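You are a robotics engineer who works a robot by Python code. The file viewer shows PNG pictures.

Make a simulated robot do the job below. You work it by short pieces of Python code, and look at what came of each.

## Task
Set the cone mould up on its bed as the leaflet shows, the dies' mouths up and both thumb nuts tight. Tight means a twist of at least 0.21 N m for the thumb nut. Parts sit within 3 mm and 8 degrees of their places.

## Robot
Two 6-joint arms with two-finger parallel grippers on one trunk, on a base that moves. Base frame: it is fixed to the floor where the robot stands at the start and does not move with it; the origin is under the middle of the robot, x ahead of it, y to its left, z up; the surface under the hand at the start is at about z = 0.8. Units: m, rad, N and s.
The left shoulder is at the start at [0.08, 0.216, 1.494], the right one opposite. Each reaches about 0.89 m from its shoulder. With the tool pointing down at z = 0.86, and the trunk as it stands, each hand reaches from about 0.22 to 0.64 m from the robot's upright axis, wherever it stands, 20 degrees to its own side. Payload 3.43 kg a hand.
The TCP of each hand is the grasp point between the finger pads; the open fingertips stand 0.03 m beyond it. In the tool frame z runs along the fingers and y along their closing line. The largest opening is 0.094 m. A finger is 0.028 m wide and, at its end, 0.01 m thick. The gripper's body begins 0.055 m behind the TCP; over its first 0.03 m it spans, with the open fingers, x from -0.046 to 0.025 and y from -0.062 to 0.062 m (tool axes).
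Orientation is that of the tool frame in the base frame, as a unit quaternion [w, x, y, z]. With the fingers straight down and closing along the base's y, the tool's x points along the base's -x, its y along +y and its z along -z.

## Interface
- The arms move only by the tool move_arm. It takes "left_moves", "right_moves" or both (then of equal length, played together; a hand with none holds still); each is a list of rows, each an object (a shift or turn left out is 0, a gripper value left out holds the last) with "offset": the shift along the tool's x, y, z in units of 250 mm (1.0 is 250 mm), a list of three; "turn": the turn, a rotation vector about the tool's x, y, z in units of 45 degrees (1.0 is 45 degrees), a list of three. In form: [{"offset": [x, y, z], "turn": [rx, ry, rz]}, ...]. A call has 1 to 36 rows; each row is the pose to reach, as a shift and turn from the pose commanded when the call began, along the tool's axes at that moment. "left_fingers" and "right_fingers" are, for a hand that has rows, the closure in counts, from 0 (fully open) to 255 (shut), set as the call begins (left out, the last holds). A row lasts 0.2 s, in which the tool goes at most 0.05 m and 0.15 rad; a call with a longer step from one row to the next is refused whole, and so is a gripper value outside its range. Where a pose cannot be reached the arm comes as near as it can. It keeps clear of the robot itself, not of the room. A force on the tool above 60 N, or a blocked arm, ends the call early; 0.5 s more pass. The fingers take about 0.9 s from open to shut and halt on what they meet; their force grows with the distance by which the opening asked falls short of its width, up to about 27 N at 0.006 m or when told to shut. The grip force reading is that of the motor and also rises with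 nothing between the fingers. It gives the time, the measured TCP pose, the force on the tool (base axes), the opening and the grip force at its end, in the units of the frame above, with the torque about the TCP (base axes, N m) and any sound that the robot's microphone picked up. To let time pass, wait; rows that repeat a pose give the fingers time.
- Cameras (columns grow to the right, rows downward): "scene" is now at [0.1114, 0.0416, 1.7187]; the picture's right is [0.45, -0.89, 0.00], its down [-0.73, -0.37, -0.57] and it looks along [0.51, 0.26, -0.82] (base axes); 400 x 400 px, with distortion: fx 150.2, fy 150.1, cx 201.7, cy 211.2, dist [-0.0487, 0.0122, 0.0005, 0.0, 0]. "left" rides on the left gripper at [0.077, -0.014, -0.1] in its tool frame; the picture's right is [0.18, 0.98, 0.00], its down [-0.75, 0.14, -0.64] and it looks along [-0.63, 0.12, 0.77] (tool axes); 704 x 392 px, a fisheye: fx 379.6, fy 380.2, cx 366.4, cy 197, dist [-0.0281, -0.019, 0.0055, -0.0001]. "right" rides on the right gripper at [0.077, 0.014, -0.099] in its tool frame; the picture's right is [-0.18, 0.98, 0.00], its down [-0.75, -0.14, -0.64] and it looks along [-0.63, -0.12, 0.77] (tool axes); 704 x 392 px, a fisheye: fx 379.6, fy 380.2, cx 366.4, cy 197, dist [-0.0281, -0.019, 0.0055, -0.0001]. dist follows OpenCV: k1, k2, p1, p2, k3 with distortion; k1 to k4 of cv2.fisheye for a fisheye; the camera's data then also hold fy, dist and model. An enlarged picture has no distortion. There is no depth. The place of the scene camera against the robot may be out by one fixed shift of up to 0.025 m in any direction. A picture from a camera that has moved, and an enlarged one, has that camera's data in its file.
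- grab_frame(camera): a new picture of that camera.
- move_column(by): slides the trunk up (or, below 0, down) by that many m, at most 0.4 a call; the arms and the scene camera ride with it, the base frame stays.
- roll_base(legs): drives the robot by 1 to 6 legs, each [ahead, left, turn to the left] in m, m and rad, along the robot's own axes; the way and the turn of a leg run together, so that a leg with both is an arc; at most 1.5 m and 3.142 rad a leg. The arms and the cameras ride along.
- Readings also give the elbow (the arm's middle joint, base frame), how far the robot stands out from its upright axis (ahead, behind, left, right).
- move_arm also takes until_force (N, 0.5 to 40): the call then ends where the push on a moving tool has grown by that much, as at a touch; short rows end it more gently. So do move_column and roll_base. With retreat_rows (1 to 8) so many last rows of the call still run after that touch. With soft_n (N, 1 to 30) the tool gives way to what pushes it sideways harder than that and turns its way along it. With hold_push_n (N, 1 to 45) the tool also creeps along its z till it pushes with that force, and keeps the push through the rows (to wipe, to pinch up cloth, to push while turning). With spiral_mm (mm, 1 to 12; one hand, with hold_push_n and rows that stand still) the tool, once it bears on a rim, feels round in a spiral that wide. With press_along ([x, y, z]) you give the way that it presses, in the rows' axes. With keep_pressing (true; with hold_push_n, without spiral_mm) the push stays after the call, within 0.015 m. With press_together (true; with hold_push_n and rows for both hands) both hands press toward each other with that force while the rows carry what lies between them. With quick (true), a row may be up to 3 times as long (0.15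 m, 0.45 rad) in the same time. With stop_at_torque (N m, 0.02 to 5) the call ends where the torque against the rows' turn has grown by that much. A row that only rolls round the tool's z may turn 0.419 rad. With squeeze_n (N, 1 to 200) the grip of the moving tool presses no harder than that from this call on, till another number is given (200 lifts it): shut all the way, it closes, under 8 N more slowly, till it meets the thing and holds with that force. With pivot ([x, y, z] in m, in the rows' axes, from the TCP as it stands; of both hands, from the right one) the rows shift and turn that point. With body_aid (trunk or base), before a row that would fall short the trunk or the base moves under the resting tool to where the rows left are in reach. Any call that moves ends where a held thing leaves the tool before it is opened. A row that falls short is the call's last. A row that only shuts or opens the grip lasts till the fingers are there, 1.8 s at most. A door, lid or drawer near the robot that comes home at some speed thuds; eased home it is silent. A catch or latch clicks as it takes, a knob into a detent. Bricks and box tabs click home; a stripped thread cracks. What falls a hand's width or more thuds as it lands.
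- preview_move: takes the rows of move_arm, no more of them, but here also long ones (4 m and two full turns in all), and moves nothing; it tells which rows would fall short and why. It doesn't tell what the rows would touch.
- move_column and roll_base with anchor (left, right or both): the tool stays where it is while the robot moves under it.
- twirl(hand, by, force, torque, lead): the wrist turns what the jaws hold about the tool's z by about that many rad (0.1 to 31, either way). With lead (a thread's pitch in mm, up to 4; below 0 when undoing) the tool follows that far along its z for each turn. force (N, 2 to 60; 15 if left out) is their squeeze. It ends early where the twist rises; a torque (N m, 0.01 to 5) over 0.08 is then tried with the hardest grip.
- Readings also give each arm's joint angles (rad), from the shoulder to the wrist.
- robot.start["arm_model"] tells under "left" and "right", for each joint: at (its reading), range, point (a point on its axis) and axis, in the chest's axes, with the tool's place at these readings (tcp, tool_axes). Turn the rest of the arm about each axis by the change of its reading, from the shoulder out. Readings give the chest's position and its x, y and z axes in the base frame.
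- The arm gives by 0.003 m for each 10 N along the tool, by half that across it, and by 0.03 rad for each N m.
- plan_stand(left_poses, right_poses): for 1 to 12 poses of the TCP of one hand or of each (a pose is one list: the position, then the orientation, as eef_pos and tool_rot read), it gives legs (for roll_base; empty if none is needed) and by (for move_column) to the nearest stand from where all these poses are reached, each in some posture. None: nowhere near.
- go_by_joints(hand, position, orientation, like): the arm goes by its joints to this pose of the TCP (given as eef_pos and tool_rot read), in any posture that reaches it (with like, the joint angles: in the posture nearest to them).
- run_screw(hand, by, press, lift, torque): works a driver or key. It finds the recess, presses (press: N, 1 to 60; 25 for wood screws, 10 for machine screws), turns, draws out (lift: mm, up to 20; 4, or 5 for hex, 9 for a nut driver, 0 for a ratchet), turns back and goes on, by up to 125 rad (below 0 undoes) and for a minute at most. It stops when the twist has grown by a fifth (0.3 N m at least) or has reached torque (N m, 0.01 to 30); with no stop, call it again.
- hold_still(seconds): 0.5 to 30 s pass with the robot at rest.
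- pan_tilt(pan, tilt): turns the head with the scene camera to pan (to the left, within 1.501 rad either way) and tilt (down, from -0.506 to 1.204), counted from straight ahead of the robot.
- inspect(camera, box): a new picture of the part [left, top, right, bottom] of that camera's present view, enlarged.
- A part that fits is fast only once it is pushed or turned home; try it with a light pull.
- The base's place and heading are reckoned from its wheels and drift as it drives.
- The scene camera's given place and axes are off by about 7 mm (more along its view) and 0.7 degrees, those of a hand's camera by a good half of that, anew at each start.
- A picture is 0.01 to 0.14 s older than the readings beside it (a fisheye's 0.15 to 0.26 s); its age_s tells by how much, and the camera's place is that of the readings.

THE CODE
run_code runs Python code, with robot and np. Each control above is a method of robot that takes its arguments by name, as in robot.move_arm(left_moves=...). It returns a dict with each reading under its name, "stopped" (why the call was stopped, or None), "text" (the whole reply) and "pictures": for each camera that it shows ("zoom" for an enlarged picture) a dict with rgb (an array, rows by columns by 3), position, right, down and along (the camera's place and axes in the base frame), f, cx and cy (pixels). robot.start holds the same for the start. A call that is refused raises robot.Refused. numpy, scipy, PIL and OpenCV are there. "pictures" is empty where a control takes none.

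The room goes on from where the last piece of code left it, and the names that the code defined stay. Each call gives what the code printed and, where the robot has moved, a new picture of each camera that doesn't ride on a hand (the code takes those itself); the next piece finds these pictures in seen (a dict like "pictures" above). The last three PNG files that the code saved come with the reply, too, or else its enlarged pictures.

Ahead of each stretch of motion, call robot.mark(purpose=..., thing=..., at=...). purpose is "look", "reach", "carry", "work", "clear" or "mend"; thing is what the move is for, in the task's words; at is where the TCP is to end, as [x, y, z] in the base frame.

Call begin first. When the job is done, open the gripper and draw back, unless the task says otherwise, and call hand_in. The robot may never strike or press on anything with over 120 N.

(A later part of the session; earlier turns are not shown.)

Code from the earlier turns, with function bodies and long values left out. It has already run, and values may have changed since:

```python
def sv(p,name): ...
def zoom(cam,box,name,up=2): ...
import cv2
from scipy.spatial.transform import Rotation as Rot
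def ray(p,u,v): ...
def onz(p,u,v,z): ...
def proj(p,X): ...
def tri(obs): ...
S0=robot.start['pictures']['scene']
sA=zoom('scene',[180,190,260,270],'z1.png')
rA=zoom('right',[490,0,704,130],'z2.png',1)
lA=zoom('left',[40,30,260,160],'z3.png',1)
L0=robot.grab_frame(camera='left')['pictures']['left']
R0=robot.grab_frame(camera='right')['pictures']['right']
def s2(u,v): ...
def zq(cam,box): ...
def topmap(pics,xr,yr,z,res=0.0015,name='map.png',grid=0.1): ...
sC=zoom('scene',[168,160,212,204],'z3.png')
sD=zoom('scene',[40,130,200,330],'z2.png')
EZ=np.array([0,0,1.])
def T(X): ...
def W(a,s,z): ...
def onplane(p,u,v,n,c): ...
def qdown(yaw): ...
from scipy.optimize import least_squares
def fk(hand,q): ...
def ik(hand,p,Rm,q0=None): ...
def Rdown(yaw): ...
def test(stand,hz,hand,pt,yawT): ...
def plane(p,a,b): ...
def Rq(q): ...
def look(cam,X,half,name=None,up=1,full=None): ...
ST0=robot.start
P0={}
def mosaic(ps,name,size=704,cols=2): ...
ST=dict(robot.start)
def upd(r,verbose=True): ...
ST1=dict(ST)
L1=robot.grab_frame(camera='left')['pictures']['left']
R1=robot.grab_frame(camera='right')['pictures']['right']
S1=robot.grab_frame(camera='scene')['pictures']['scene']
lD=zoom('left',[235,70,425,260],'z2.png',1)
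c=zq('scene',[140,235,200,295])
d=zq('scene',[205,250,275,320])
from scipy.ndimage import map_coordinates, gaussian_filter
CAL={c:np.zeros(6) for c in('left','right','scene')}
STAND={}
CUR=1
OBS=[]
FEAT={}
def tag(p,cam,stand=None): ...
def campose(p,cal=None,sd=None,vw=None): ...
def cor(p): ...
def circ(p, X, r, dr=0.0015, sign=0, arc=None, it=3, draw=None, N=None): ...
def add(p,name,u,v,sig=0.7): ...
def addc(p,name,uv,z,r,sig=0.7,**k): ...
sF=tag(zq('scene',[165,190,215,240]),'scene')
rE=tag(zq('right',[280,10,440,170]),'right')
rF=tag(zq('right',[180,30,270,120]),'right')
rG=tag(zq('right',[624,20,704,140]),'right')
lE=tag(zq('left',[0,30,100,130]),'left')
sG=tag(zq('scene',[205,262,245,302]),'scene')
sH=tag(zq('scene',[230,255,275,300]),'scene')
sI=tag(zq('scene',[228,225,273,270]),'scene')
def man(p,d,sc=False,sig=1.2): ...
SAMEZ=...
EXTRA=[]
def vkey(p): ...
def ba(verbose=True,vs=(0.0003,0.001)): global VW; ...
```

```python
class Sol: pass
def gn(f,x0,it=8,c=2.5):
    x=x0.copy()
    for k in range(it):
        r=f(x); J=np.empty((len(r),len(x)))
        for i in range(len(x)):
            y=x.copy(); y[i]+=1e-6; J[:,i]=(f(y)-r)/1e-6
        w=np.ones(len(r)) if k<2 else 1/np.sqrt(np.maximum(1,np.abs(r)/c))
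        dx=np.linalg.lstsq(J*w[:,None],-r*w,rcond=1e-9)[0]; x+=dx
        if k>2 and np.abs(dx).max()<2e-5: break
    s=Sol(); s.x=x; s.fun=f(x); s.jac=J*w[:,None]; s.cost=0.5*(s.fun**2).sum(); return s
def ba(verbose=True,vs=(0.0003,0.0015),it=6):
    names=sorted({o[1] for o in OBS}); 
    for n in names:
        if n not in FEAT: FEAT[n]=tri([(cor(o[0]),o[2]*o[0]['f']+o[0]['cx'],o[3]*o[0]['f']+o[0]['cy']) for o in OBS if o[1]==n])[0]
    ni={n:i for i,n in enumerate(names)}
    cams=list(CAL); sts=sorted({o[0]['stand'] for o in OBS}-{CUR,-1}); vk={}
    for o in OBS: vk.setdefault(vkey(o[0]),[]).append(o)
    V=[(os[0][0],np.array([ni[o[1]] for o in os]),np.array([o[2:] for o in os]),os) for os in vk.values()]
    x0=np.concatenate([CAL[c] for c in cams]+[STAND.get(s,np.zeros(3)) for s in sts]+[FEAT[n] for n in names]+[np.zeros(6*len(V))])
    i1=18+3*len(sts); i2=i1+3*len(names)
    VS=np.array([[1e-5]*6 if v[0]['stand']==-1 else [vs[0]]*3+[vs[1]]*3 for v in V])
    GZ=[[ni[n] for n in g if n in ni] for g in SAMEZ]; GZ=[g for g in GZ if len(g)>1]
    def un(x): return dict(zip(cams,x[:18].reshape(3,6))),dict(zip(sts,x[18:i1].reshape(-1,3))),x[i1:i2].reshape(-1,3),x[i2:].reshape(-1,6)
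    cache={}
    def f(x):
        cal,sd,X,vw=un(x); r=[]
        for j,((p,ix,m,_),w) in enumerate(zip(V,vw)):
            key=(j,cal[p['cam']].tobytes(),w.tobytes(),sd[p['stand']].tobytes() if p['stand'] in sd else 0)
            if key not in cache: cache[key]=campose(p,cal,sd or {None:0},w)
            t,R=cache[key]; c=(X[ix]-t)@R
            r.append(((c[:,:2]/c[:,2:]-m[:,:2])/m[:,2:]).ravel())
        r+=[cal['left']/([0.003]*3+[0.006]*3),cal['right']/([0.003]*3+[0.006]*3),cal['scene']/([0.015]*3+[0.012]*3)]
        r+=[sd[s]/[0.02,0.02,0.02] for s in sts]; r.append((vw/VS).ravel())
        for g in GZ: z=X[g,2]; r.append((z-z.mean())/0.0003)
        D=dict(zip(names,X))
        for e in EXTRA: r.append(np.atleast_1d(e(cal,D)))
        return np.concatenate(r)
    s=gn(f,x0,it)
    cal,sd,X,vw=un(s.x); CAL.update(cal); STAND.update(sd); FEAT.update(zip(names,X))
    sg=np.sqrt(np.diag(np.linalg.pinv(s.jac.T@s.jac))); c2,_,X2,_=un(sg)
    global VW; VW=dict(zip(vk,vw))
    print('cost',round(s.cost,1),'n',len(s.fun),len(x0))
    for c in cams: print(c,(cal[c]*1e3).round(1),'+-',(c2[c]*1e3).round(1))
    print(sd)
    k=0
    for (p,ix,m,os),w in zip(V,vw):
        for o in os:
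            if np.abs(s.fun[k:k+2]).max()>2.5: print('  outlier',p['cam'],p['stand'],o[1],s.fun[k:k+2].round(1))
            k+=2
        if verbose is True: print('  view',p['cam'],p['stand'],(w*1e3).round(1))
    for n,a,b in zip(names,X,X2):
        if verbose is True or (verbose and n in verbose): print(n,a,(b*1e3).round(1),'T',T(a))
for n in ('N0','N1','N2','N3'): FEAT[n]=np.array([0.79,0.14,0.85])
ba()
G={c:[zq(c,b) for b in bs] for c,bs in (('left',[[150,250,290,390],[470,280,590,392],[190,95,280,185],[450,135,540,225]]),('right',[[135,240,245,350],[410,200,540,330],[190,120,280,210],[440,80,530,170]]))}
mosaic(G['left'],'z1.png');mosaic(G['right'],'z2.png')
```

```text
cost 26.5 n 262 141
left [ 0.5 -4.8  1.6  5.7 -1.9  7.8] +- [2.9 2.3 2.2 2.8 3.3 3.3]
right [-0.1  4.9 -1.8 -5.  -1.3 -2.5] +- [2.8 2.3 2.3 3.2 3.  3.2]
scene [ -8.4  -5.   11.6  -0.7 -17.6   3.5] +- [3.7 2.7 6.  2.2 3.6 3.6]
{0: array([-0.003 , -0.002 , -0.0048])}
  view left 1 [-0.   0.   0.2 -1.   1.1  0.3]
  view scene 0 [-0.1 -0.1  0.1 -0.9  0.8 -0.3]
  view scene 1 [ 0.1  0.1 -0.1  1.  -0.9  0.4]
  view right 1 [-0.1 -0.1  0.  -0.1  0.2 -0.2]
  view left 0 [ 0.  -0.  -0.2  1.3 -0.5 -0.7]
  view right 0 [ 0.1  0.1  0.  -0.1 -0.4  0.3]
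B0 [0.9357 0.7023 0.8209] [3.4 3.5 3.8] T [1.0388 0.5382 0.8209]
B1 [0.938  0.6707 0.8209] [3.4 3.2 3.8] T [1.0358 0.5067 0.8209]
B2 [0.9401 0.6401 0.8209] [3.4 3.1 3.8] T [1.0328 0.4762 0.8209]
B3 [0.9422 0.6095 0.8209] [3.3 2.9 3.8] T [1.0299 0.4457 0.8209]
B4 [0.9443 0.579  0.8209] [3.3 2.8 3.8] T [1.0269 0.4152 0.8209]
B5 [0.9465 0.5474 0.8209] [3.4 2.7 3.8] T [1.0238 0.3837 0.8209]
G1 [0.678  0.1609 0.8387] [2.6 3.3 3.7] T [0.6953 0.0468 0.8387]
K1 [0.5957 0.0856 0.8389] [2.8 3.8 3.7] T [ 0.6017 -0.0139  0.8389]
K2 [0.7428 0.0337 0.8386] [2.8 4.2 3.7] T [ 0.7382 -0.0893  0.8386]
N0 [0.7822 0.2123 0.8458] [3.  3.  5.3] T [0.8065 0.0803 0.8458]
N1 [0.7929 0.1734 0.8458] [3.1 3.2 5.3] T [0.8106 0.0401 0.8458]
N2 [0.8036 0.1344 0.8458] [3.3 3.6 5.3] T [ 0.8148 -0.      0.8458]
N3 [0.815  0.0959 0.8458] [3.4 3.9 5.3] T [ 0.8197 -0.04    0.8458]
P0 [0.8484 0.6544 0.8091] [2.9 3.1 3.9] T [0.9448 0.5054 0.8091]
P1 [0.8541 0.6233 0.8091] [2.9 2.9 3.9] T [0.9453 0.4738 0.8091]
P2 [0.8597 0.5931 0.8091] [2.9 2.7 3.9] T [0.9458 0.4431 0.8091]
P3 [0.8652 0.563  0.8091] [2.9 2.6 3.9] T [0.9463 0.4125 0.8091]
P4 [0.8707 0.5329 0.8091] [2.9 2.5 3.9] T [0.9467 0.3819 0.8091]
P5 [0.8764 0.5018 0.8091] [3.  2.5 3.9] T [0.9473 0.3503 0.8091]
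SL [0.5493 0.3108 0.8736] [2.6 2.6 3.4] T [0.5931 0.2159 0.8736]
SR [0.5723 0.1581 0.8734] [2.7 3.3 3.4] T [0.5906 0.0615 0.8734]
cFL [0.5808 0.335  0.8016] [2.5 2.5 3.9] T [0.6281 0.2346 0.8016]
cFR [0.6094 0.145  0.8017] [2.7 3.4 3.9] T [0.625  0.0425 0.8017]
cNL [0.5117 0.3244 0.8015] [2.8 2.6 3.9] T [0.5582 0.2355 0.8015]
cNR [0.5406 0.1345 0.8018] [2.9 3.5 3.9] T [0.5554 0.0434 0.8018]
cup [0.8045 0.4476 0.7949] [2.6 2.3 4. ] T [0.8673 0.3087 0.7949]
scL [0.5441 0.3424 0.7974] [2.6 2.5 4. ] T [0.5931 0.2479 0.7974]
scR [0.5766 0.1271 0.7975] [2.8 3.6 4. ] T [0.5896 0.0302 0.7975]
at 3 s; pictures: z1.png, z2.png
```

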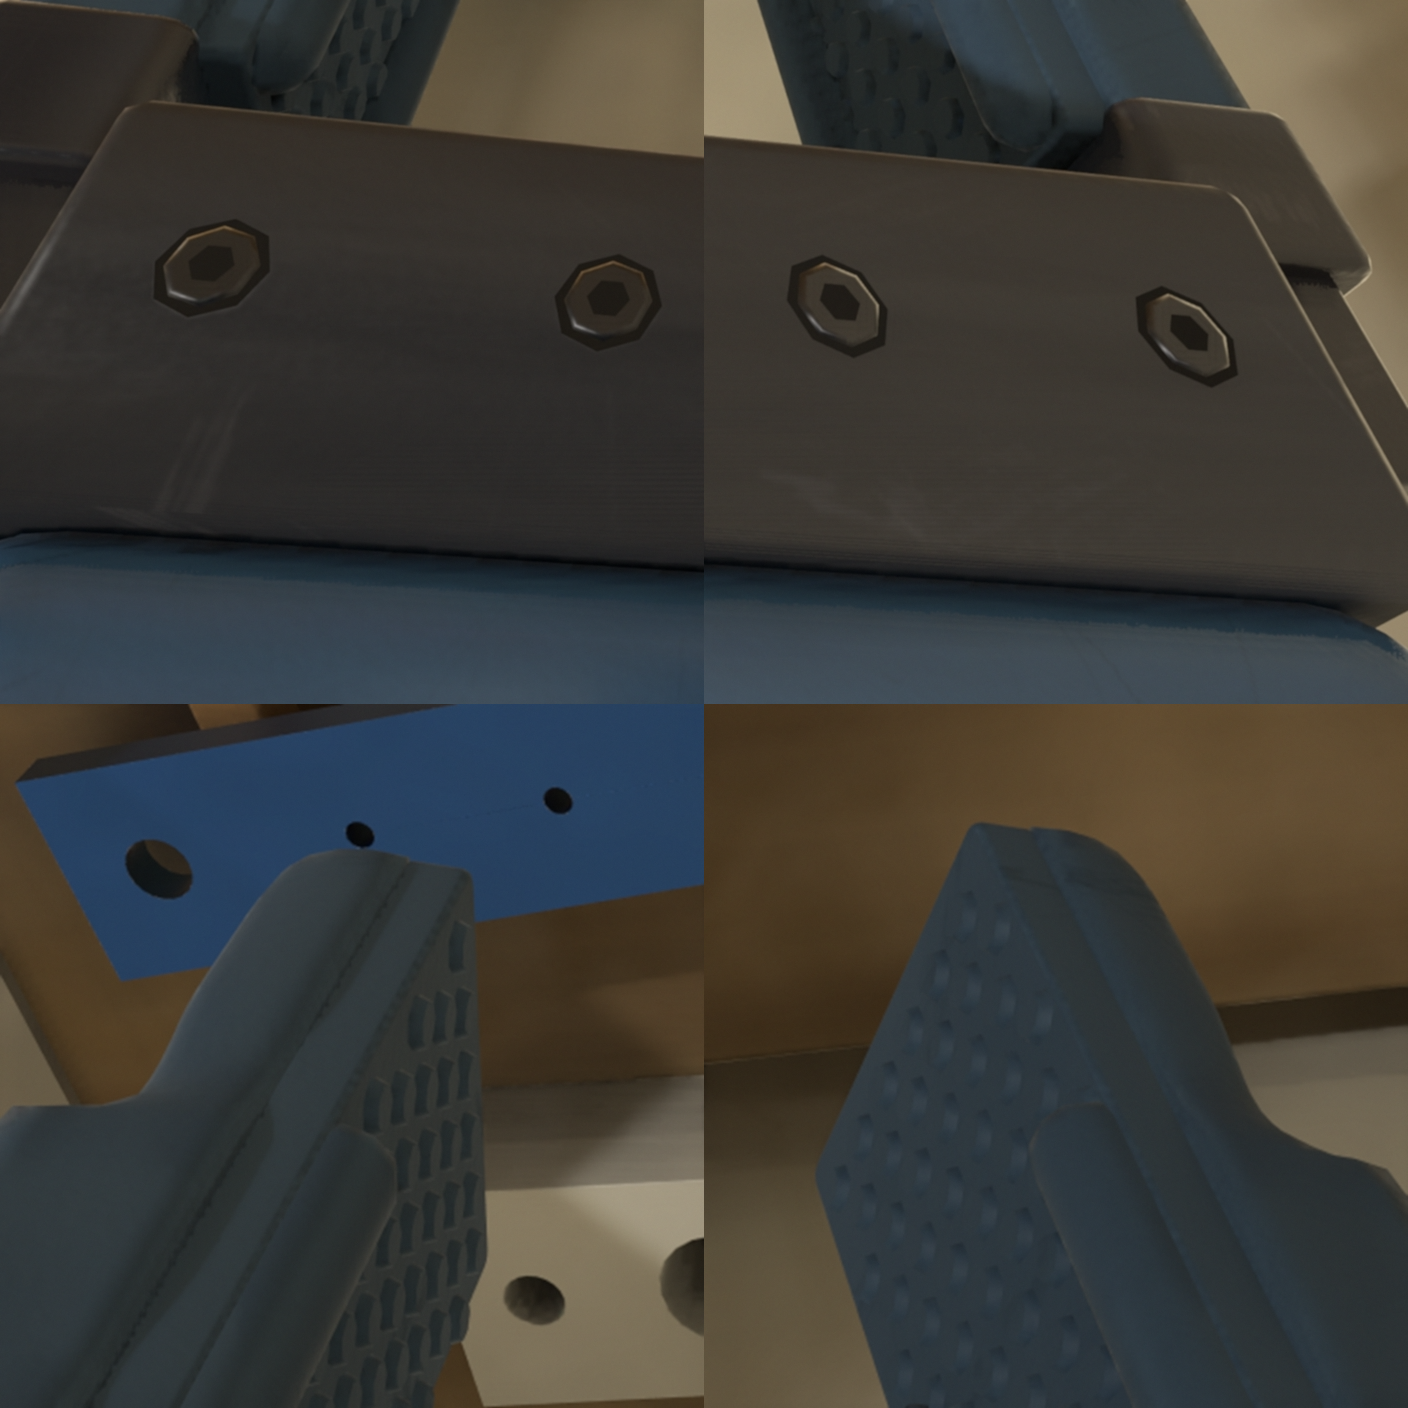

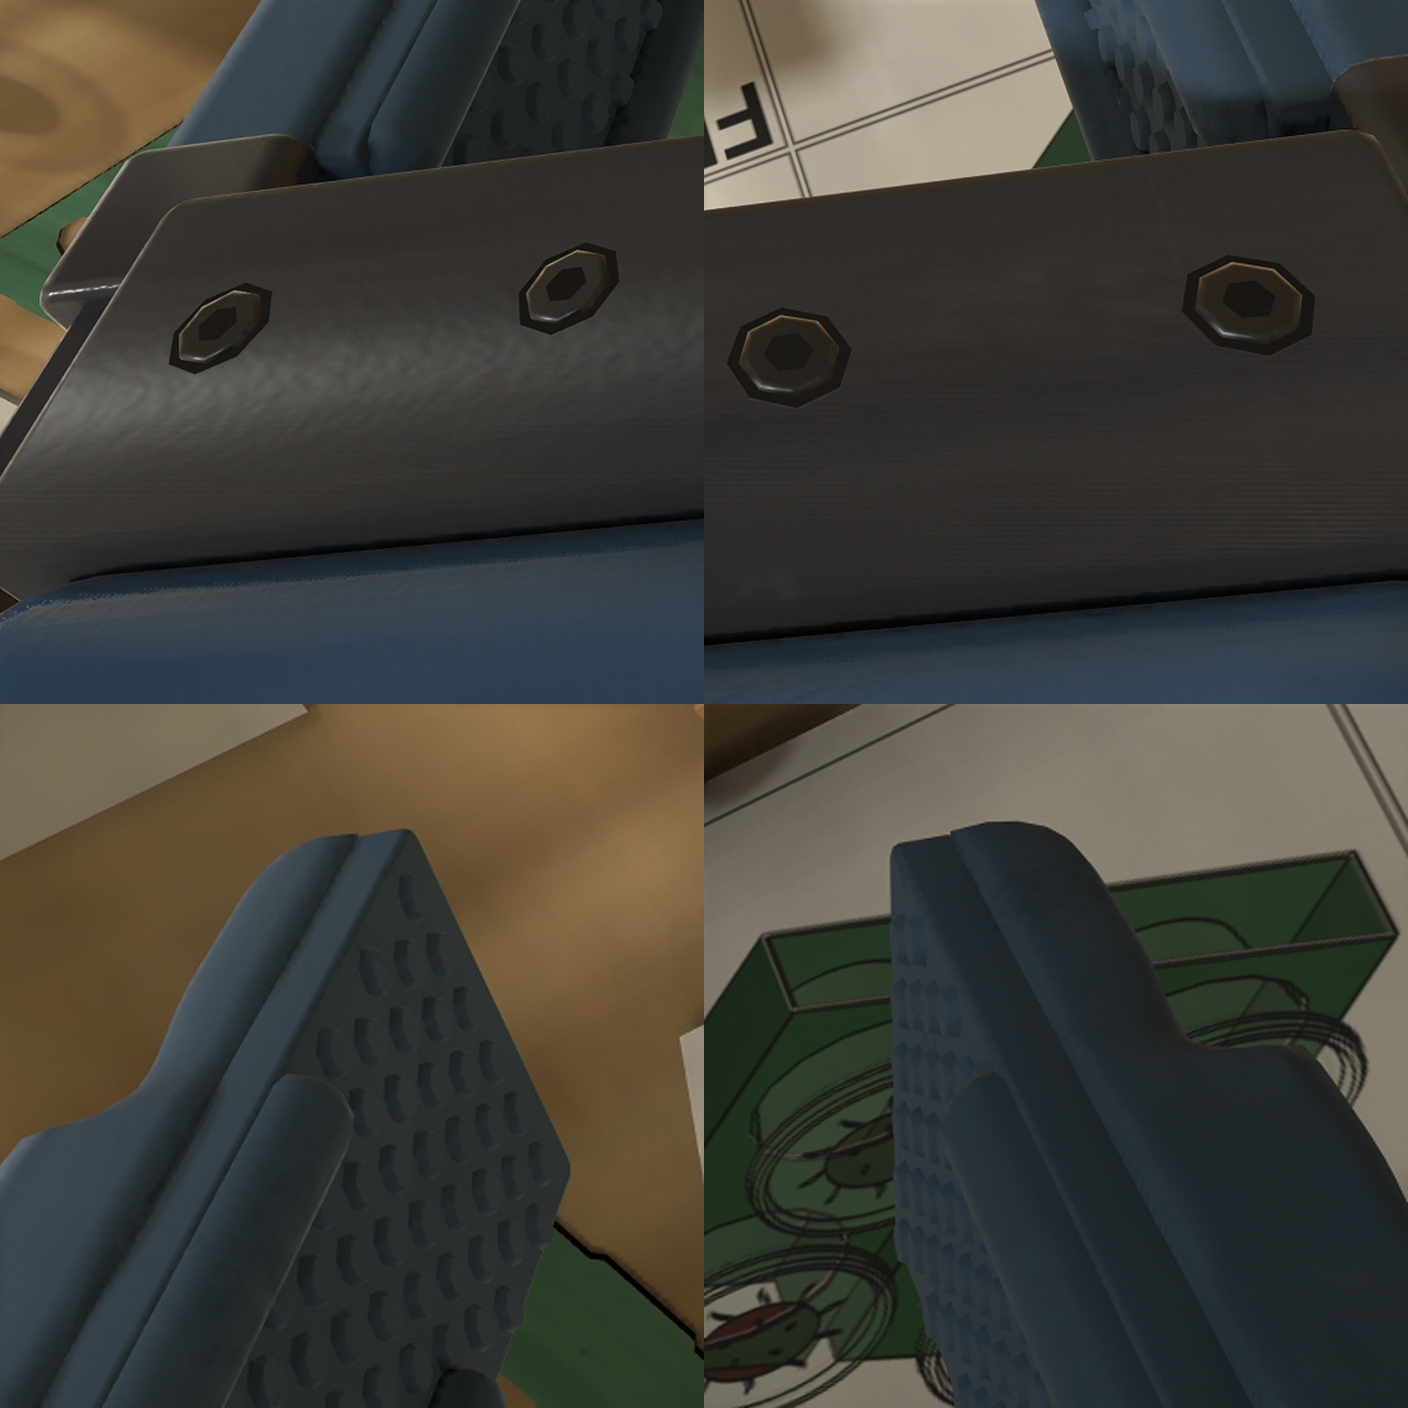

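```python
MNT={}
for h,ps in (('left',[(ST0,L0),(ST1,L1)]),('right',[(ST0,R0),(ST1,R1)])):
    ts=[];Rs=[]
    for st,p in ps:
        R=Rq(st[h+'_tool_rot']); t=R.T@(p['position']-st[h+'_eef_pos']); Rc=R.T@np.array([p['right'],p['down'],p['along']]).T
        ts.append(t);Rs.append(Rc);print(h,t,Rot.from_matrix(Rc).as_rotvec())
    MNT[h]=(np.mean(ts,0),Rot.from_matrix(np.array(Rs)).mean().as_matrix())
def intool(p,h=None):
    h=h or p['cam']; t,R=MNT[h]; q={k:v for k,v in p.items() if k not in('_R','dbg')}; q.update(position=t,right=R[:,0],down=R[:,1],along=R[:,2],cam=h,stand=-1); return q
GT={h:[intool(p,h) for p in G[h]] for h in G}
man(GT['left'][0],dict(g0=(211.5,263)),sig=2);man(GT['left'][0],dict(g1=(608.5,298.5)),sig=2);man(GT['left'][1],dict(g2=(135.5,301.5),g3=(485.5,333)),sig=2)
man(GT['right'][0],dict(g0=(217.5,324),g1=(566,284)),sig=2);man(GT['right'][1],dict(g2=(84,352.5),g3=(545,299)),sig=2)
man(GT['left'][2],dict(t0=(471,167),t1=(488,556)),sig=5);man(GT['left'][3],dict(t2=(270,117),t3=(110,471)),sig=5)
man(GT['right'][2],dict(t0=(411,123),t1=(572,467)),sig=5);man(GT['right'][3],dict(t2=(187,140),t3=(192,552)),sig=5)
def gripcon(cal,D):
    M=np.array([1,-1,1]); r=[(D['g0']-M*D['g3'])/0.0002,(D['g1']-M*D['g2'])/0.0002,(D['g0']-D['g1'])[[0,2]]/0.0001,(D['t0']-M*D['t2'])/0.0003,(D['t1']-M*D['t3'])/0.0003,(D['t0']-D['t1']*[-1,1,1])/0.0003]
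    r.append([(D['t2'][1]-0.047)/0.0007,(D['t2'][2]-0.03)/0.001])
    return np.concatenate(r)
EXTRA[:]=[gripcon]
tag(G['left'][2],'left'); addc(G['left'][2],'P5',(159,165),0.809,0.0047,sign=1); addc(G['left'][2],'P4',(360,130),0.809,0.002,sign=1)
ba()
```

```text
left [ 0.0747 -0.0145 -0.1001] [-0.5809 -0.4814  1.327 ]
left [ 0.0788 -0.0128 -0.0994] [-0.5821 -0.4845  1.3236]
right [ 0.0776  0.0144 -0.099 ] [-0.5044 -0.6105  1.6753]
right [ 0.078   0.0134 -0.0993] [-0.5072 -0.6073  1.6739]
left P5 [158.7 164.9] [0.8769 0.5021 0.809 ] r 4.74 res 0.024
left P4 [359.5 130.4] [0.8712 0.5331 0.809 ] r 2.0 res 0.021
cost 37.6 n 329 177
left [ 0.4 -6.7  1.8  4.1 -6.7 10.7] +- [0.2 0.7 1.6 2.5 1.6 1.4]
right [ 6.1  1.9 -4.9 -2.6 -4.7 -0.4] +- [0.3 0.7 1.6 2.6 1.8 1.3]
scene [-14.7  -3.4  22.4  -0.9 -14.2   6.5] +- [2.8 1.9 1.5 2.2 2.9 2.1]
{0: array([ 0.0014,  0.0031, -0.0047])}
  view left 1 [-0.1  0.   0.2 -1.4  1.5  0.1]
  view scene 0 [-0.1 -0.1  0.1 -0.8  0.8 -0.3]
  view scene 1 [ 0.1  0.1 -0.1  0.9 -0.8  0.4]
  view right 1 [-0.  -0.1 -0.  -0.4 -0.1 -0.7]
  view left 0 [ 0.  -0.  -0.2  1.1 -0.2 -0.4]
  view right 0 [ 0.1  0.1 -0.1 -0.4 -1.  -0.1]
  view left -1 [-0. -0.  0. -0. -0.  0.]
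  view right -1 [ 0.  0. -0. -0.  0. -0.]
B0 [0.9306 0.6996 0.8261] [1.5 0.7 2. ] T [1.0333 0.5364 0.8261]
B1 [0.9327 0.6686 0.8262] [1.5 0.7 2. ] T [1.0302 0.5055 0.8262]
B2 [0.9346 0.6386 0.8262] [1.5 0.6 2. ] T [1.0272 0.4756 0.8262]
B3 [0.9366 0.6085 0.8261] [1.4 0.6 2. ] T [1.0242 0.4456 0.8261]
B4 [0.9386 0.5785 0.8261] [1.4 0.6 2. ] T [1.0212 0.4157 0.8261]
B5 [0.9406 0.5475 0.8262] [1.4 0.6 2. ] T [1.018  0.3848 0.8262]
G1 [0.6753 0.1687 0.8437] [1.2 0.9 1.9] T [0.6938 0.0549 0.8437]
K1 [0.594  0.0951 0.8438] [1.1 1.  1.9] T [ 0.6016 -0.0043  0.8438]
K2 [0.7385 0.0431 0.8436] [1.2 1.  1.9] T [ 0.7355 -0.0794  0.8436]
N0 [0.778  0.2188 0.8505] [1.8 0.7 4.2] T [0.8035 0.0874 0.8505]
N1 [0.7884 0.1805 0.8505] [1.9 0.9 4.2] T [0.8074 0.0479 0.8505]
N2 [0.7988 0.1421 0.8505] [2.  1.2 4.2] T [0.8113 0.0083 0.8505]
N3 [0.8099 0.1041 0.8505] [2.2 1.5 4.2] T [ 0.8159 -0.031   0.8505]
P0 [0.8448 0.6531 0.8146] [1.3 0.6 1.9] T [0.941  0.5047 0.8146]
P1 [0.8502 0.6225 0.8146] [1.3 0.5 1.9] T [0.9413 0.4736 0.8146]
P2 [0.8556 0.5928 0.8145] [1.3 0.5 1.9] T [0.9417 0.4435 0.8145]
P3 [0.8609 0.5632 0.8146] [1.3 0.5 1.9] T [0.942  0.4134 0.8146]
P4 [0.8662 0.5336 0.8145] [1.3 0.5 1.9] T [0.9424 0.3834 0.8145]
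P5 [0.8717 0.5031 0.8145] [1.3 0.6 1.9] T [0.9428 0.3523 0.8145]
SL [0.5494 0.3168 0.8778] [1.  0.8 1.8] T [0.5941 0.2218 0.8778]
SR [0.5714 0.1665 0.8777] [1.  0.9 1.8] T [0.5911 0.0699 0.8777]
cFL [0.5805 0.3404 0.807 ] [1.1 0.8 1.9] T [0.6287 0.2399 0.807 ]
cFR [0.6078 0.1534 0.8072] [1.2 0.9 1.9] T [0.6248 0.0509 0.8072]
cNL [0.5124 0.3302 0.8071] [1.  0.8 1.9] T [0.5599 0.2411 0.8071]
cNR [0.5401 0.1434 0.8073] [1.1 0.9 1.9] T [0.5564 0.0522 0.8073]
cup [0.8007 0.4501 0.8007] [1.2 0.7 2. ] T [0.864  0.3118 0.8007]
g0 [ 0.0239 -0.0381 -0.0619] [0.6 0.5 1.2] T [ 0.0173 -0.0415 -0.0619]
g1 [ 0.0239 -0.0209 -0.0619] [0.6 0.3 1.2] T [ 0.0201 -0.0245 -0.0619]
g2 [ 0.0239  0.0209 -0.0619] [0.7 0.3 1.2] T [ 0.027   0.0167 -0.0619]
g3 [ 0.0239  0.0381 -0.0619] [0.6 0.5 1.2] T [ 0.0299  0.0336 -0.0619]
scL [0.5443 0.3478 0.803 ] [1.1 0.8 2. ] T [0.5942 0.2532 0.803 ]
scR [0.5754 0.1359 0.803 ] [1.1 0.9 1.9] T [0.5899 0.039  0.803 ]
t0 [ 0.0134 -0.0465  0.0298] [0.3 0.5 1. ] T [ 0.0055 -0.0481  0.0298]
t1 [-0.0134 -0.0465  0.0298] [0.3 0.5 1. ] T [-0.0209 -0.0436  0.0298]
t2 [0.0134 0.0465 0.0299] [0.3 0.5 0.9] T [0.0209 0.0436 0.0299]
t3 [-0.0136  0.0464  0.0297] [0.3 0.5 1. ] T [-0.0058  0.048   0.0297]
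at 3 s; pictures: none, as the robot has not moved
```

```python
MNT['left']=(np.array([0.0768,-0.0138,-0.0998]),MNT['left'][1]); MNT['right']=(np.array([0.0773,0.0139,-0.0992]),MNT['right'][1])
def remount():
    for o in OBS:
        p=o[0]
        if p['stand']==-1:
            t,R=MNT[p['cam']]; p.update(position=t,right=R[:,0],down=R[:,1],along=R[:,2]); p.pop('_R',None)
remount()
tag(S0,'scene',0);tag(S1,'scene',1)
sW=tag(zq('scene',[70,60,170,220]),'scene'); sX=tag(zq('scene',[283,243,343,303]),'scene'); rH=tag(zq('right',[30,170,170,310]),'right'); lW=tag(zq('left',[530,100,704,274]),'left')
mosaic([sW,lW],'z1.png',800); mosaic([rH,sX],'z2.png',704)
print('back edge',[T(onz(cor(lD),*uv,0.797)) for uv in [(40,498),(700,424)]])
print('block corners',[onz(cor(lD),*uv,0.826) for uv in [(658,300),(657,417),(73,446)]],onz(cor(lD),647,246,0.797))
CMD={h:[np.array(ST[h+'_eef_pos']),Rq(ST[h+'_tool_rot'])] for h in('left','right')}
def meas(h): return np.array(ST[h+'_eef_pos']),Rq(ST[h+'_tool_rot'])
def sync(h=None):
    for k in ([h] if h else CMD): CMD[k]=list(meas(k))
from scipy.spatial.transform import Slerp
def path(h,wps,v=0.04,w=0.125,n=None,blend=0.03,ease=True):
    P=[CMD[h][0]]+[np.array(a[0],float) for a in wps]; Rs=[CMD[h][1]]
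    for a in wps: Rs.append(Rs[-1] if a[1] is None else a[1])
    RR=Rot.from_matrix(np.array(Rs)); P=np.array(P)
    d=np.maximum(np.linalg.norm(np.diff(P,axis=0),axis=1)/v,(RR[1:]*RR[:-1].inv()).magnitude()/w)+1e-6
    u=np.r_[0,np.cumsum(d)]; L=u[-1]; uu=np.linspace(0,L,600)
    Q=np.stack([np.interp(uu,u,P[:,i]) for i in range(3)],1)
    if len(wps)>1 and blend:
        k=int(min(blend/v/L*600,250)); 
        if k>1:
            pad=np.vstack([2*Q[0]-Q[k:0:-1],Q,2*Q[-1]-Q[-2:-k-2:-1]]); Q=np.stack([np.convolve(pad[:,i],np.ones(2*k+1)/(2*k+1),'valid') for i in range(3)],1)
    if n is None: n=int(np.ceil(L+(2 if ease and L>1 else 0.5)))
    t=np.arange(n)+0.5; sp=np.minimum(1,np.minimum(t,n-t)/2.0) if ease else np.ones(n); s=np.cumsum(sp); s=np.clip(s/s[-1]*L,0,L)
    sl=Slerp(u,RR)(s).as_matrix()
    return [(np.array([np.interp(x,uu,Q[:,i]) for i in range(3)]),R) for x,R in zip(s,sl)]
def rows(h,poses):
    p0,R0=CMD[h]
    return [dict(offset=(R0.T@(p-p0)/0.25).tolist(),turn=(Rot.from_matrix(R0.T@R).as_rotvec()/(np.pi/4)).tolist()) for p,R in poses]
def cnt(w): return int(round(np.clip(255*(1-w/0.094),0,255)))
def prev(**hp): 
    r=robot.preview_move(**{h+'_moves':rows(h,ps) for h,ps in hp.items()}); print(r['text']); return r
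def go(left=None,right=None,gain=0.3,**k):
    hp={h:ps for h,ps in(('left',left),('right',right)) if ps}
    r=robot.move_arm(**{h+'_moves':rows(h,ps) for h,ps in hp.items()},**k); upd(r,False)
    print('t',r['t'],'stopped:',r['stopped'],'chest z',r['chest position'][2],{a:b for a,b in r.items() if a not in robot.start})
    for h,ps in hp.items():
        p,R=meas(h); e=p-ps[-1][0]; er=Rot.from_matrix(R@ps[-1][1].T).as_rotvec()
        print(' ',h,p,'err mm',(e*1e3).round(1),'mrad',(er*1e3).round(0),'F',r[h+'_contact_force'],'M',r[h+'_torque'],'open',r[h+'_opening'],'grip',r[h+'_grip_force'])
        g=1 if (r['stopped'] or 'hold_push_n' in k or 'soft_n' in k or np.linalg.norm(e)>0.005) else gain
        CMD[h]=[ps[-1][0]+g*e,Rot.from_rotvec(g*er).as_matrix()@ps[-1][1]]
    return r
Bc=(FEAT['B0']+FEAT['B5'])/2; d=FEAT['B0']-FEAT['B5']; yawB=np.arctan2(d[1],d[0])-np.pi; print(Bc,np.degrees(yawB))
pl=path('left',[([Bc[0]-0.005,Bc[1],1.035],Rdown(yawB))]); print(len(pl)); r=prev(left=pl); print(r.keys())
```

```text
back edge [array([1.079 , 0.3337, 0.797 ]), array([1.0839, 0.5639, 0.797 ])]
block corners [array([0.9095, 0.7125, 0.826 ]), array([0.9511, 0.7157, 0.826 ]), array([0.9629, 0.5353, 0.826 ])] [0.9085 0.712  0.797 ]
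[0.9356 0.6235 0.8262] -86.24899672696861
13
every row is in reach
dict_keys(['stopped', 'text', 'every row is in reach', 'pictures'])
at 3 s; pictures: scene, z1.png, z2.png
```

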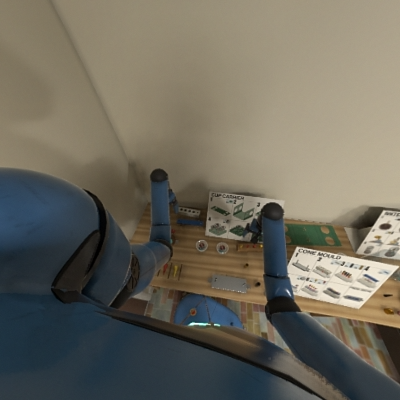

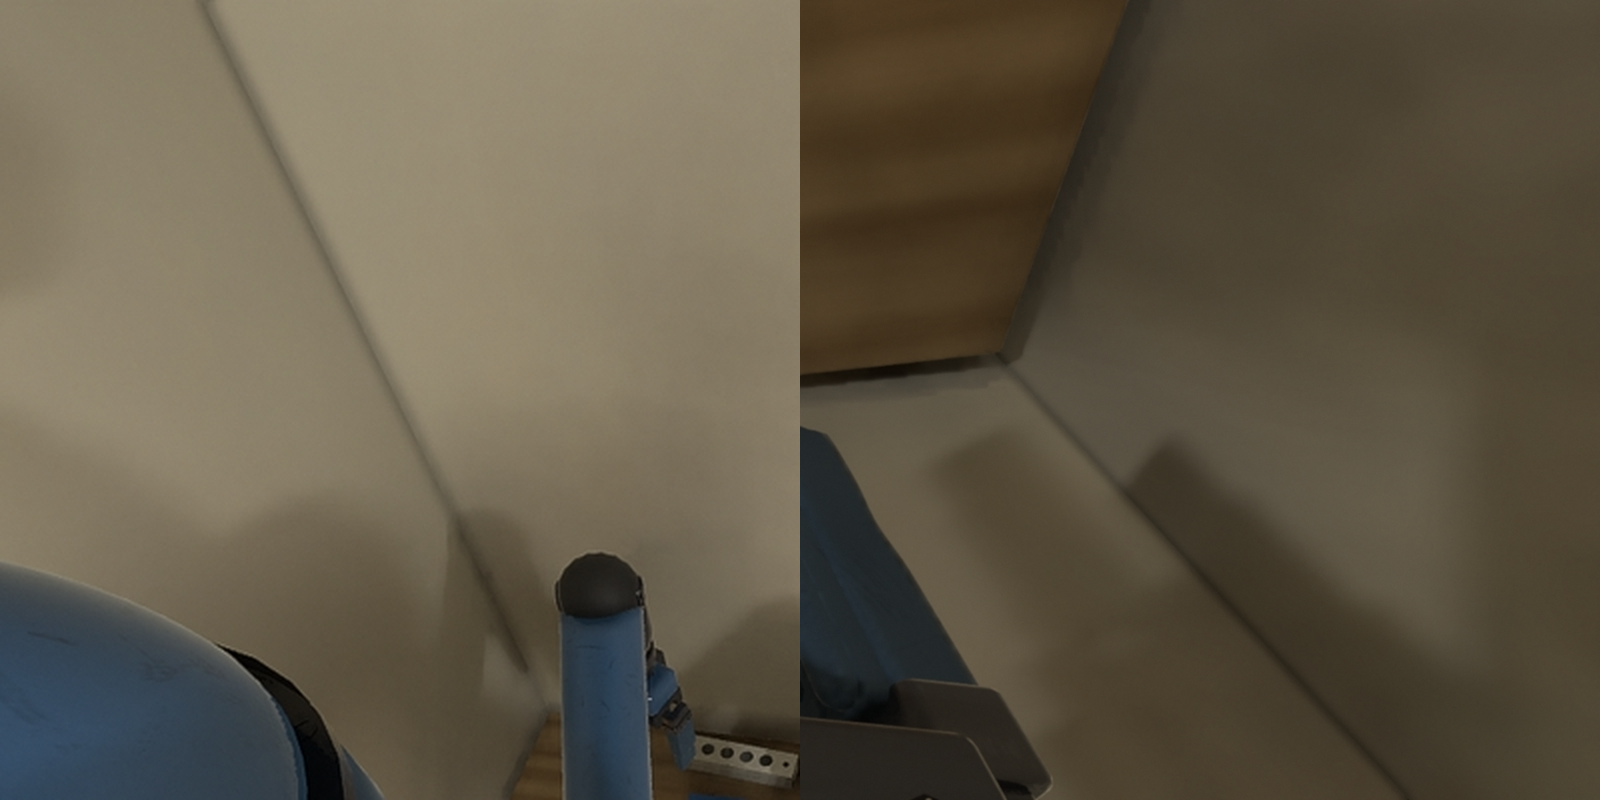

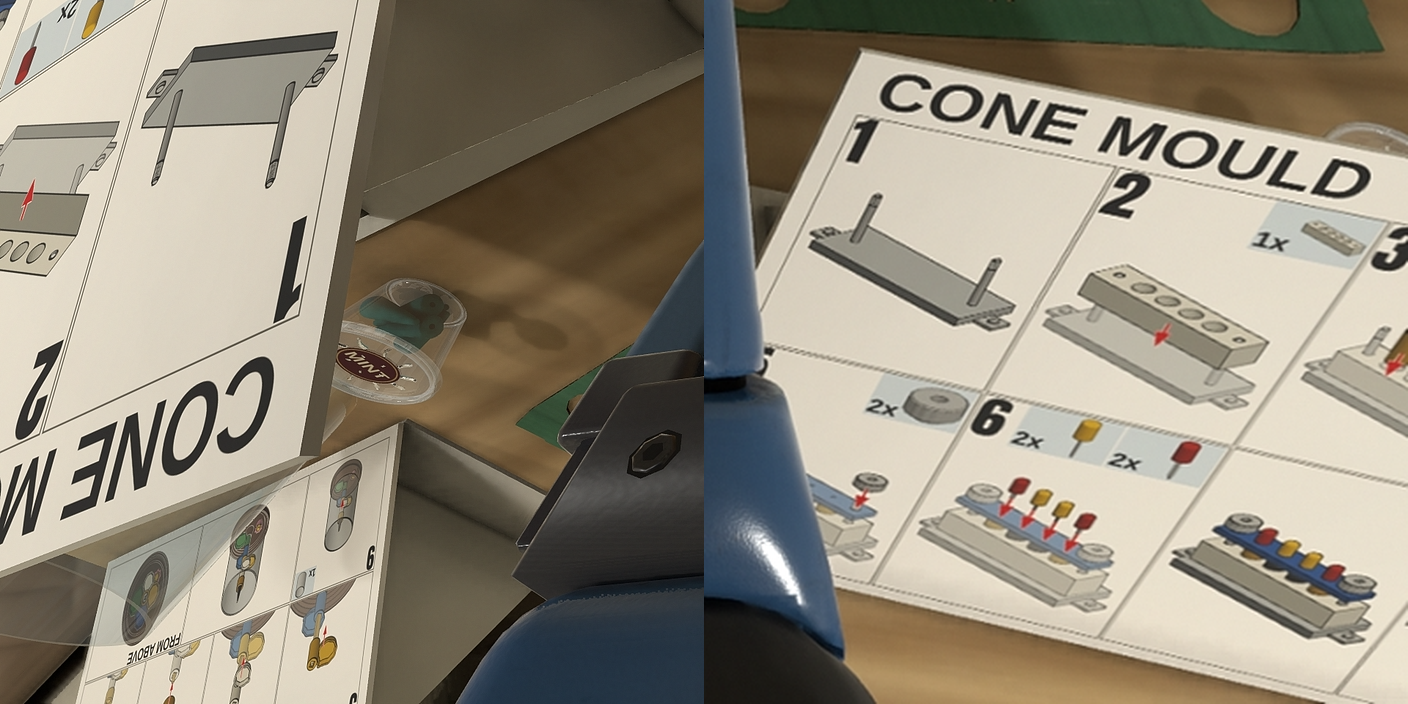

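```python
def hray(p,u,v):
    o,d=ray(cor(p),u,v); return o[:2],d[:2]/np.linalg.norm(d[:2])
k=704/800
rs=[hray(sW,*s2(300,200)),hray(sW,*s2(420,445)),hray(lW,450*k,625*k),hray(lW,590*k,778*k),hray(tag(sD,'scene',0),*s2(533,70))]
for o,d in rs: print(o,np.degrees(np.arctan2(d[1],d[0])))
A=sum(np.eye(2)-np.outer(d,d) for o,d in rs); b=sum((np.eye(2)-np.outer(d,d))@o for o,d in rs); c=np.linalg.solve(A,b); print('room corner',T([*c,0]),'table corner',T(onz(cor(lW),200*k,350*k,0.797)))
X,e=tri([(cor(rH),300,457),(cor(sX),158*400/704,52*400/704)]); print('leaflet TL',T(X),e)
print('foot corner',T(onz(cor(rF),434,645,0.8)))
# wrist ball radius
wz=ST['left_eef_pos'][2]+0.205; print(np.linalg.norm(onz(cor(sW),*s2(556,590),wz)-onz(cor(sW),*s2(644,590),wz))/2)
```

```text
[0.3854 0.3294] 47.94896722753684
[0.3854 0.3294] 47.98532047622128
[0.7119 0.6645] 50.80399361028401
[0.7119 0.6645] 50.702492467762184
[0.1204 0.0643] 47.284852101007566
room corner [1.1238 0.811  0.    ] table corner [1.0879 0.7837 0.797 ]
leaflet TL [ 0.7371 -0.1204  1.0596] [0.0011, 0.0011]
foot corner [ 0.7784 -0.119   0.8   ]
0.04064417246406864
at 3 s; pictures: none, as the robot has not moved
```

```python
robot.mark(purpose='reach',thing='die block of the cone mould',at=[float(Bc[0]),float(Bc[1]),0.835])
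r=go(left=pl,left_fingers=cnt(0.066))
MLOG={'left':[],'right':[]}
def frame(cam):
    p=tag(robot.grab_frame(camera=cam)['pictures'][cam],cam)
    if cam!='scene':
        t,R=meas(cam); MLOG[cam].append((R.T@(p['position']-t),R.T@np.array([p['right'],p['down'],p['along']]).T))
    return p
def lookc(full,X,half):
    u,v=proj(cor(full),np.array(X,float))[0]; h,w=full['rgb'].shape[:2]
    u=np.clip(u,half,w-half);v=np.clip(v,half,h-half)
    return tag(zq(full['cam'],[u-half,v-half,u+half,v+half]),full['cam'])
L2=frame('left'); sv(L2,'z1.png'); print(MLOG['left'][-1][0])
l2=lookc(L2,(FEAT['B4']+FEAT['P4'])/2,85); sv(l2,'z2.png')
for n in FEAT:
    if n[0] in 'BP' or n=='cup': print(n,proj(cor(L2),FEAT[n])[0].round(0),proj(cor(l2),FEAT[n])[0].round(0))
```

```text
t 5.6 stopped: None chest z 1.4939 {"left joints allow a turn about the tool's z of": [1.222, -4.712]}
  left [0.9261 0.6232 1.0381] err mm [-4.5 -0.3  3.1] mrad [-3. -6.  1.] F [0.0, 0.3, -0.3] M [0.0, -0.01, 0.02] open 0.0659 grip 0.1
[ 0.077  -0.0141 -0.0996]
B0 [394. -51.] [ 659. -295.]
B1 [386. -15.] [623. -94.]
B2 [379.  20.] [592.  73.]
B3 [373.  53.] [565. 219.]
B4 [366.  85.] [541. 348.]
B5 [360. 116.] [519. 466.]
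P0 [276. -19.] [ 169. -138.]
P1 [277.  15.] [185.  37.]
P2 [277.  48.] [199. 184.]
P3 [278.  79.] [211. 314.]
P4 [280. 108.] [223. 430.]
P5 [282. 136.] [233. 536.]
cup [217. 159.] [-21. 616.]
at 6 s; pictures: scene, z1.png, z2.png
```

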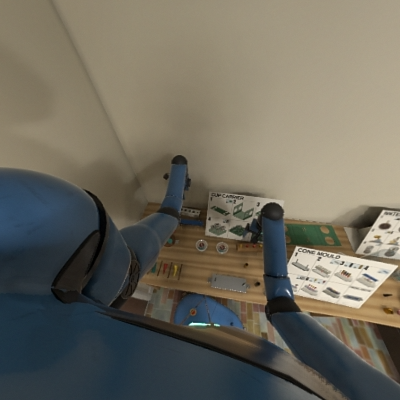

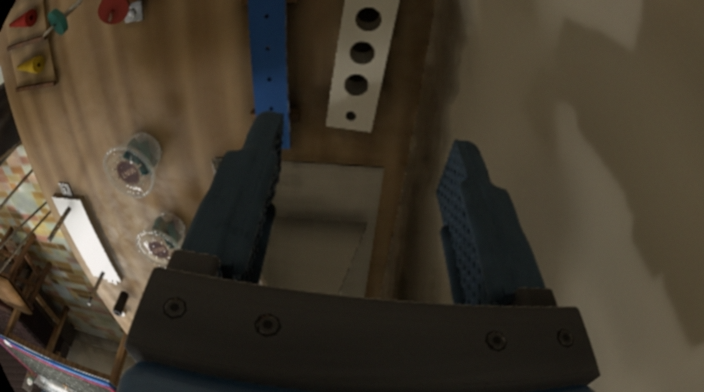

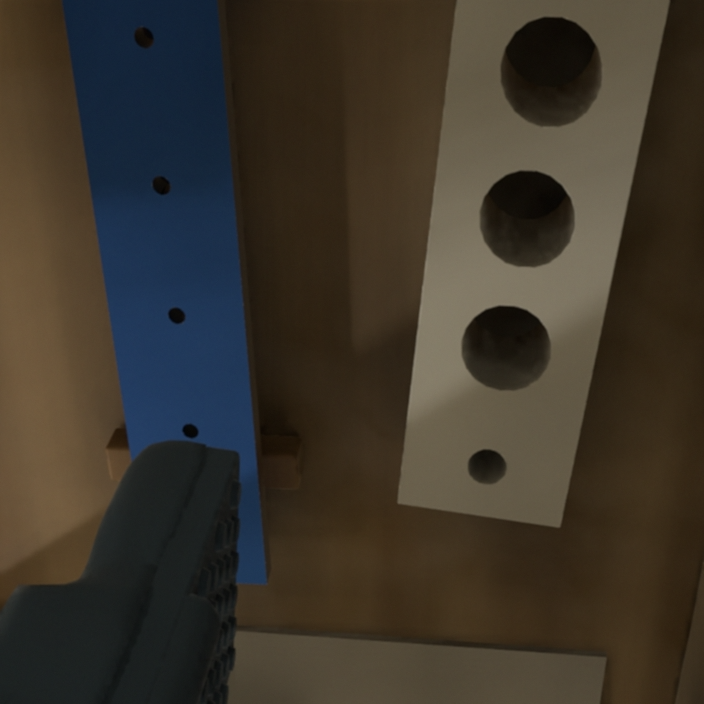

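```python
L2b=frame('left'); print(L2['position'],L2b['position'],L2['along'],L2b['along'])
l2=lookc(L2b,(FEAT['B4']+FEAT['P4'])/2,85)
for n,uv,r_ in (('B2',(551,72),.0105),('B3',(527,218),.0105),('B4',(506,348),.0105),('B5',(487,467),.0047),('P1',(143,38),.002),('P2',(161,186),.002),('P3',(177,316),.002),('P4',(190,431),.002)):
    X=addc(l2,n,uv,FEAT[n][2],r_,sign=1); print('     ',(X-FEAT[n])*1e3)
R2=frame('right'); S2=frame('scene'); print(R1['position'],R2['position'],R1['along'],R2['along']); print(S1['position'],S2['position'],S1['along'],S2['along'])
print(ST1['chest position'],ST['chest position'],ST['chest axes'],ST['robot x, y, heading'],ST1['right_eef_pos'],ST['right_eef_pos'])
rF2=tag(zq('right',[180,30,270,120]),'right'); print(circ(rF2,FEAT['K2'],0.0057,sign=1)[:2],FEAT['K2'])
sH2=tag(zq('scene',[230,255,275,300]),'scene'); print(circ(sH2,FEAT['K1'],0.0057,sign=1)[:2],FEAT['K1'])
l2b=lookc(L2b,(FEAT['SL']+FEAT['SR'])/2+[0.02,0,-0.03],75); sv(l2b,'z1.png')
for n in ('SL','SR','cNL','cFL','cFR','cNR','K1','scL'): print(n,proj(cor(l2b),FEAT[n])[0].round(0))
```

```text
[0.9063 0.6994 1.1374] [0.9063 0.6994 1.1374] [ 0.1658 -0.6216 -0.7656] [ 0.1658 -0.6216 -0.7656]
left B2 [550.8  72.9] [0.9264 0.6366 0.8262] r 10.47 res 0.038
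      [-8.2706 -1.9946  0.    ]
left B3 [526.8 219.7] [0.9284 0.6064 0.8261] r 10.48 res 0.038
      [-8.1945 -2.0718  0.    ]
left B4 [505.7 348.7] [0.9305 0.5764 0.8261] r 10.46 res 0.042
      [-8.0644 -2.1312  0.    ]
left B5 [486.6 466.6] [0.9327 0.5454 0.8262] r 4.76 res 0.021
      [-7.9062 -2.1258  0.    ]
left P1 [143.4  37.2] [0.8417 0.6202 0.8146] r 1.95 res 0.023
      [-8.5341 -2.2149  0.    ]
left P2 [160.9 185.1] [0.8472 0.5906 0.8145] r 1.94 res 0.022
      [-8.4017 -2.2265  0.    ]
left P3 [176.3 315.2] [0.8527 0.561  0.8146] r 1.92 res 0.02
      [-8.178  -2.2135  0.    ]
left P4 [190.  430.6] [0.8582 0.5315 0.8145] r 1.9 res 0.02
      [-8.0163 -2.1885  0.    ]
[0.6717 0.2114 1.1491] [0.6688 0.2103 1.1483] [ 0.6005 -0.225  -0.7673] [ 0.6022 -0.2238 -0.7663]
[0.3749 0.3107 1.7184] [0.371  0.3076 1.7187] [ 0.5444  0.169  -0.8216] [ 0.5464  0.1707 -0.82  ]
[0.258, 0.288, 1.4941] [0.2553, 0.2851, 1.4939] [[0.9857, -0.1688, -0.0002], [0.1688, 0.9857, 0.0], [0.0002, 0.0, 1.0]] [0.2546, 0.288, -0.166] [0.746, 0.1845, 1.0497] [0.743, 0.1826, 1.0503]
(array([342.3526, 445.6984]), array([0.7386, 0.0427, 0.8436])) [0.7385 0.0431 0.8436]
(array([250.3869, 250.8239]), array([0.593 , 0.0941, 0.8438])) [0.594  0.0951 0.8438]
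SL [319. 249.]
SR [460. 393.]
cNL [341. 137.]
cFL [460. 144.]
cFR [582. 325.]
cNR [491. 320.]
K1 [554. 403.]
scL [394. 121.]
at 6 s; pictures: z1.png
```

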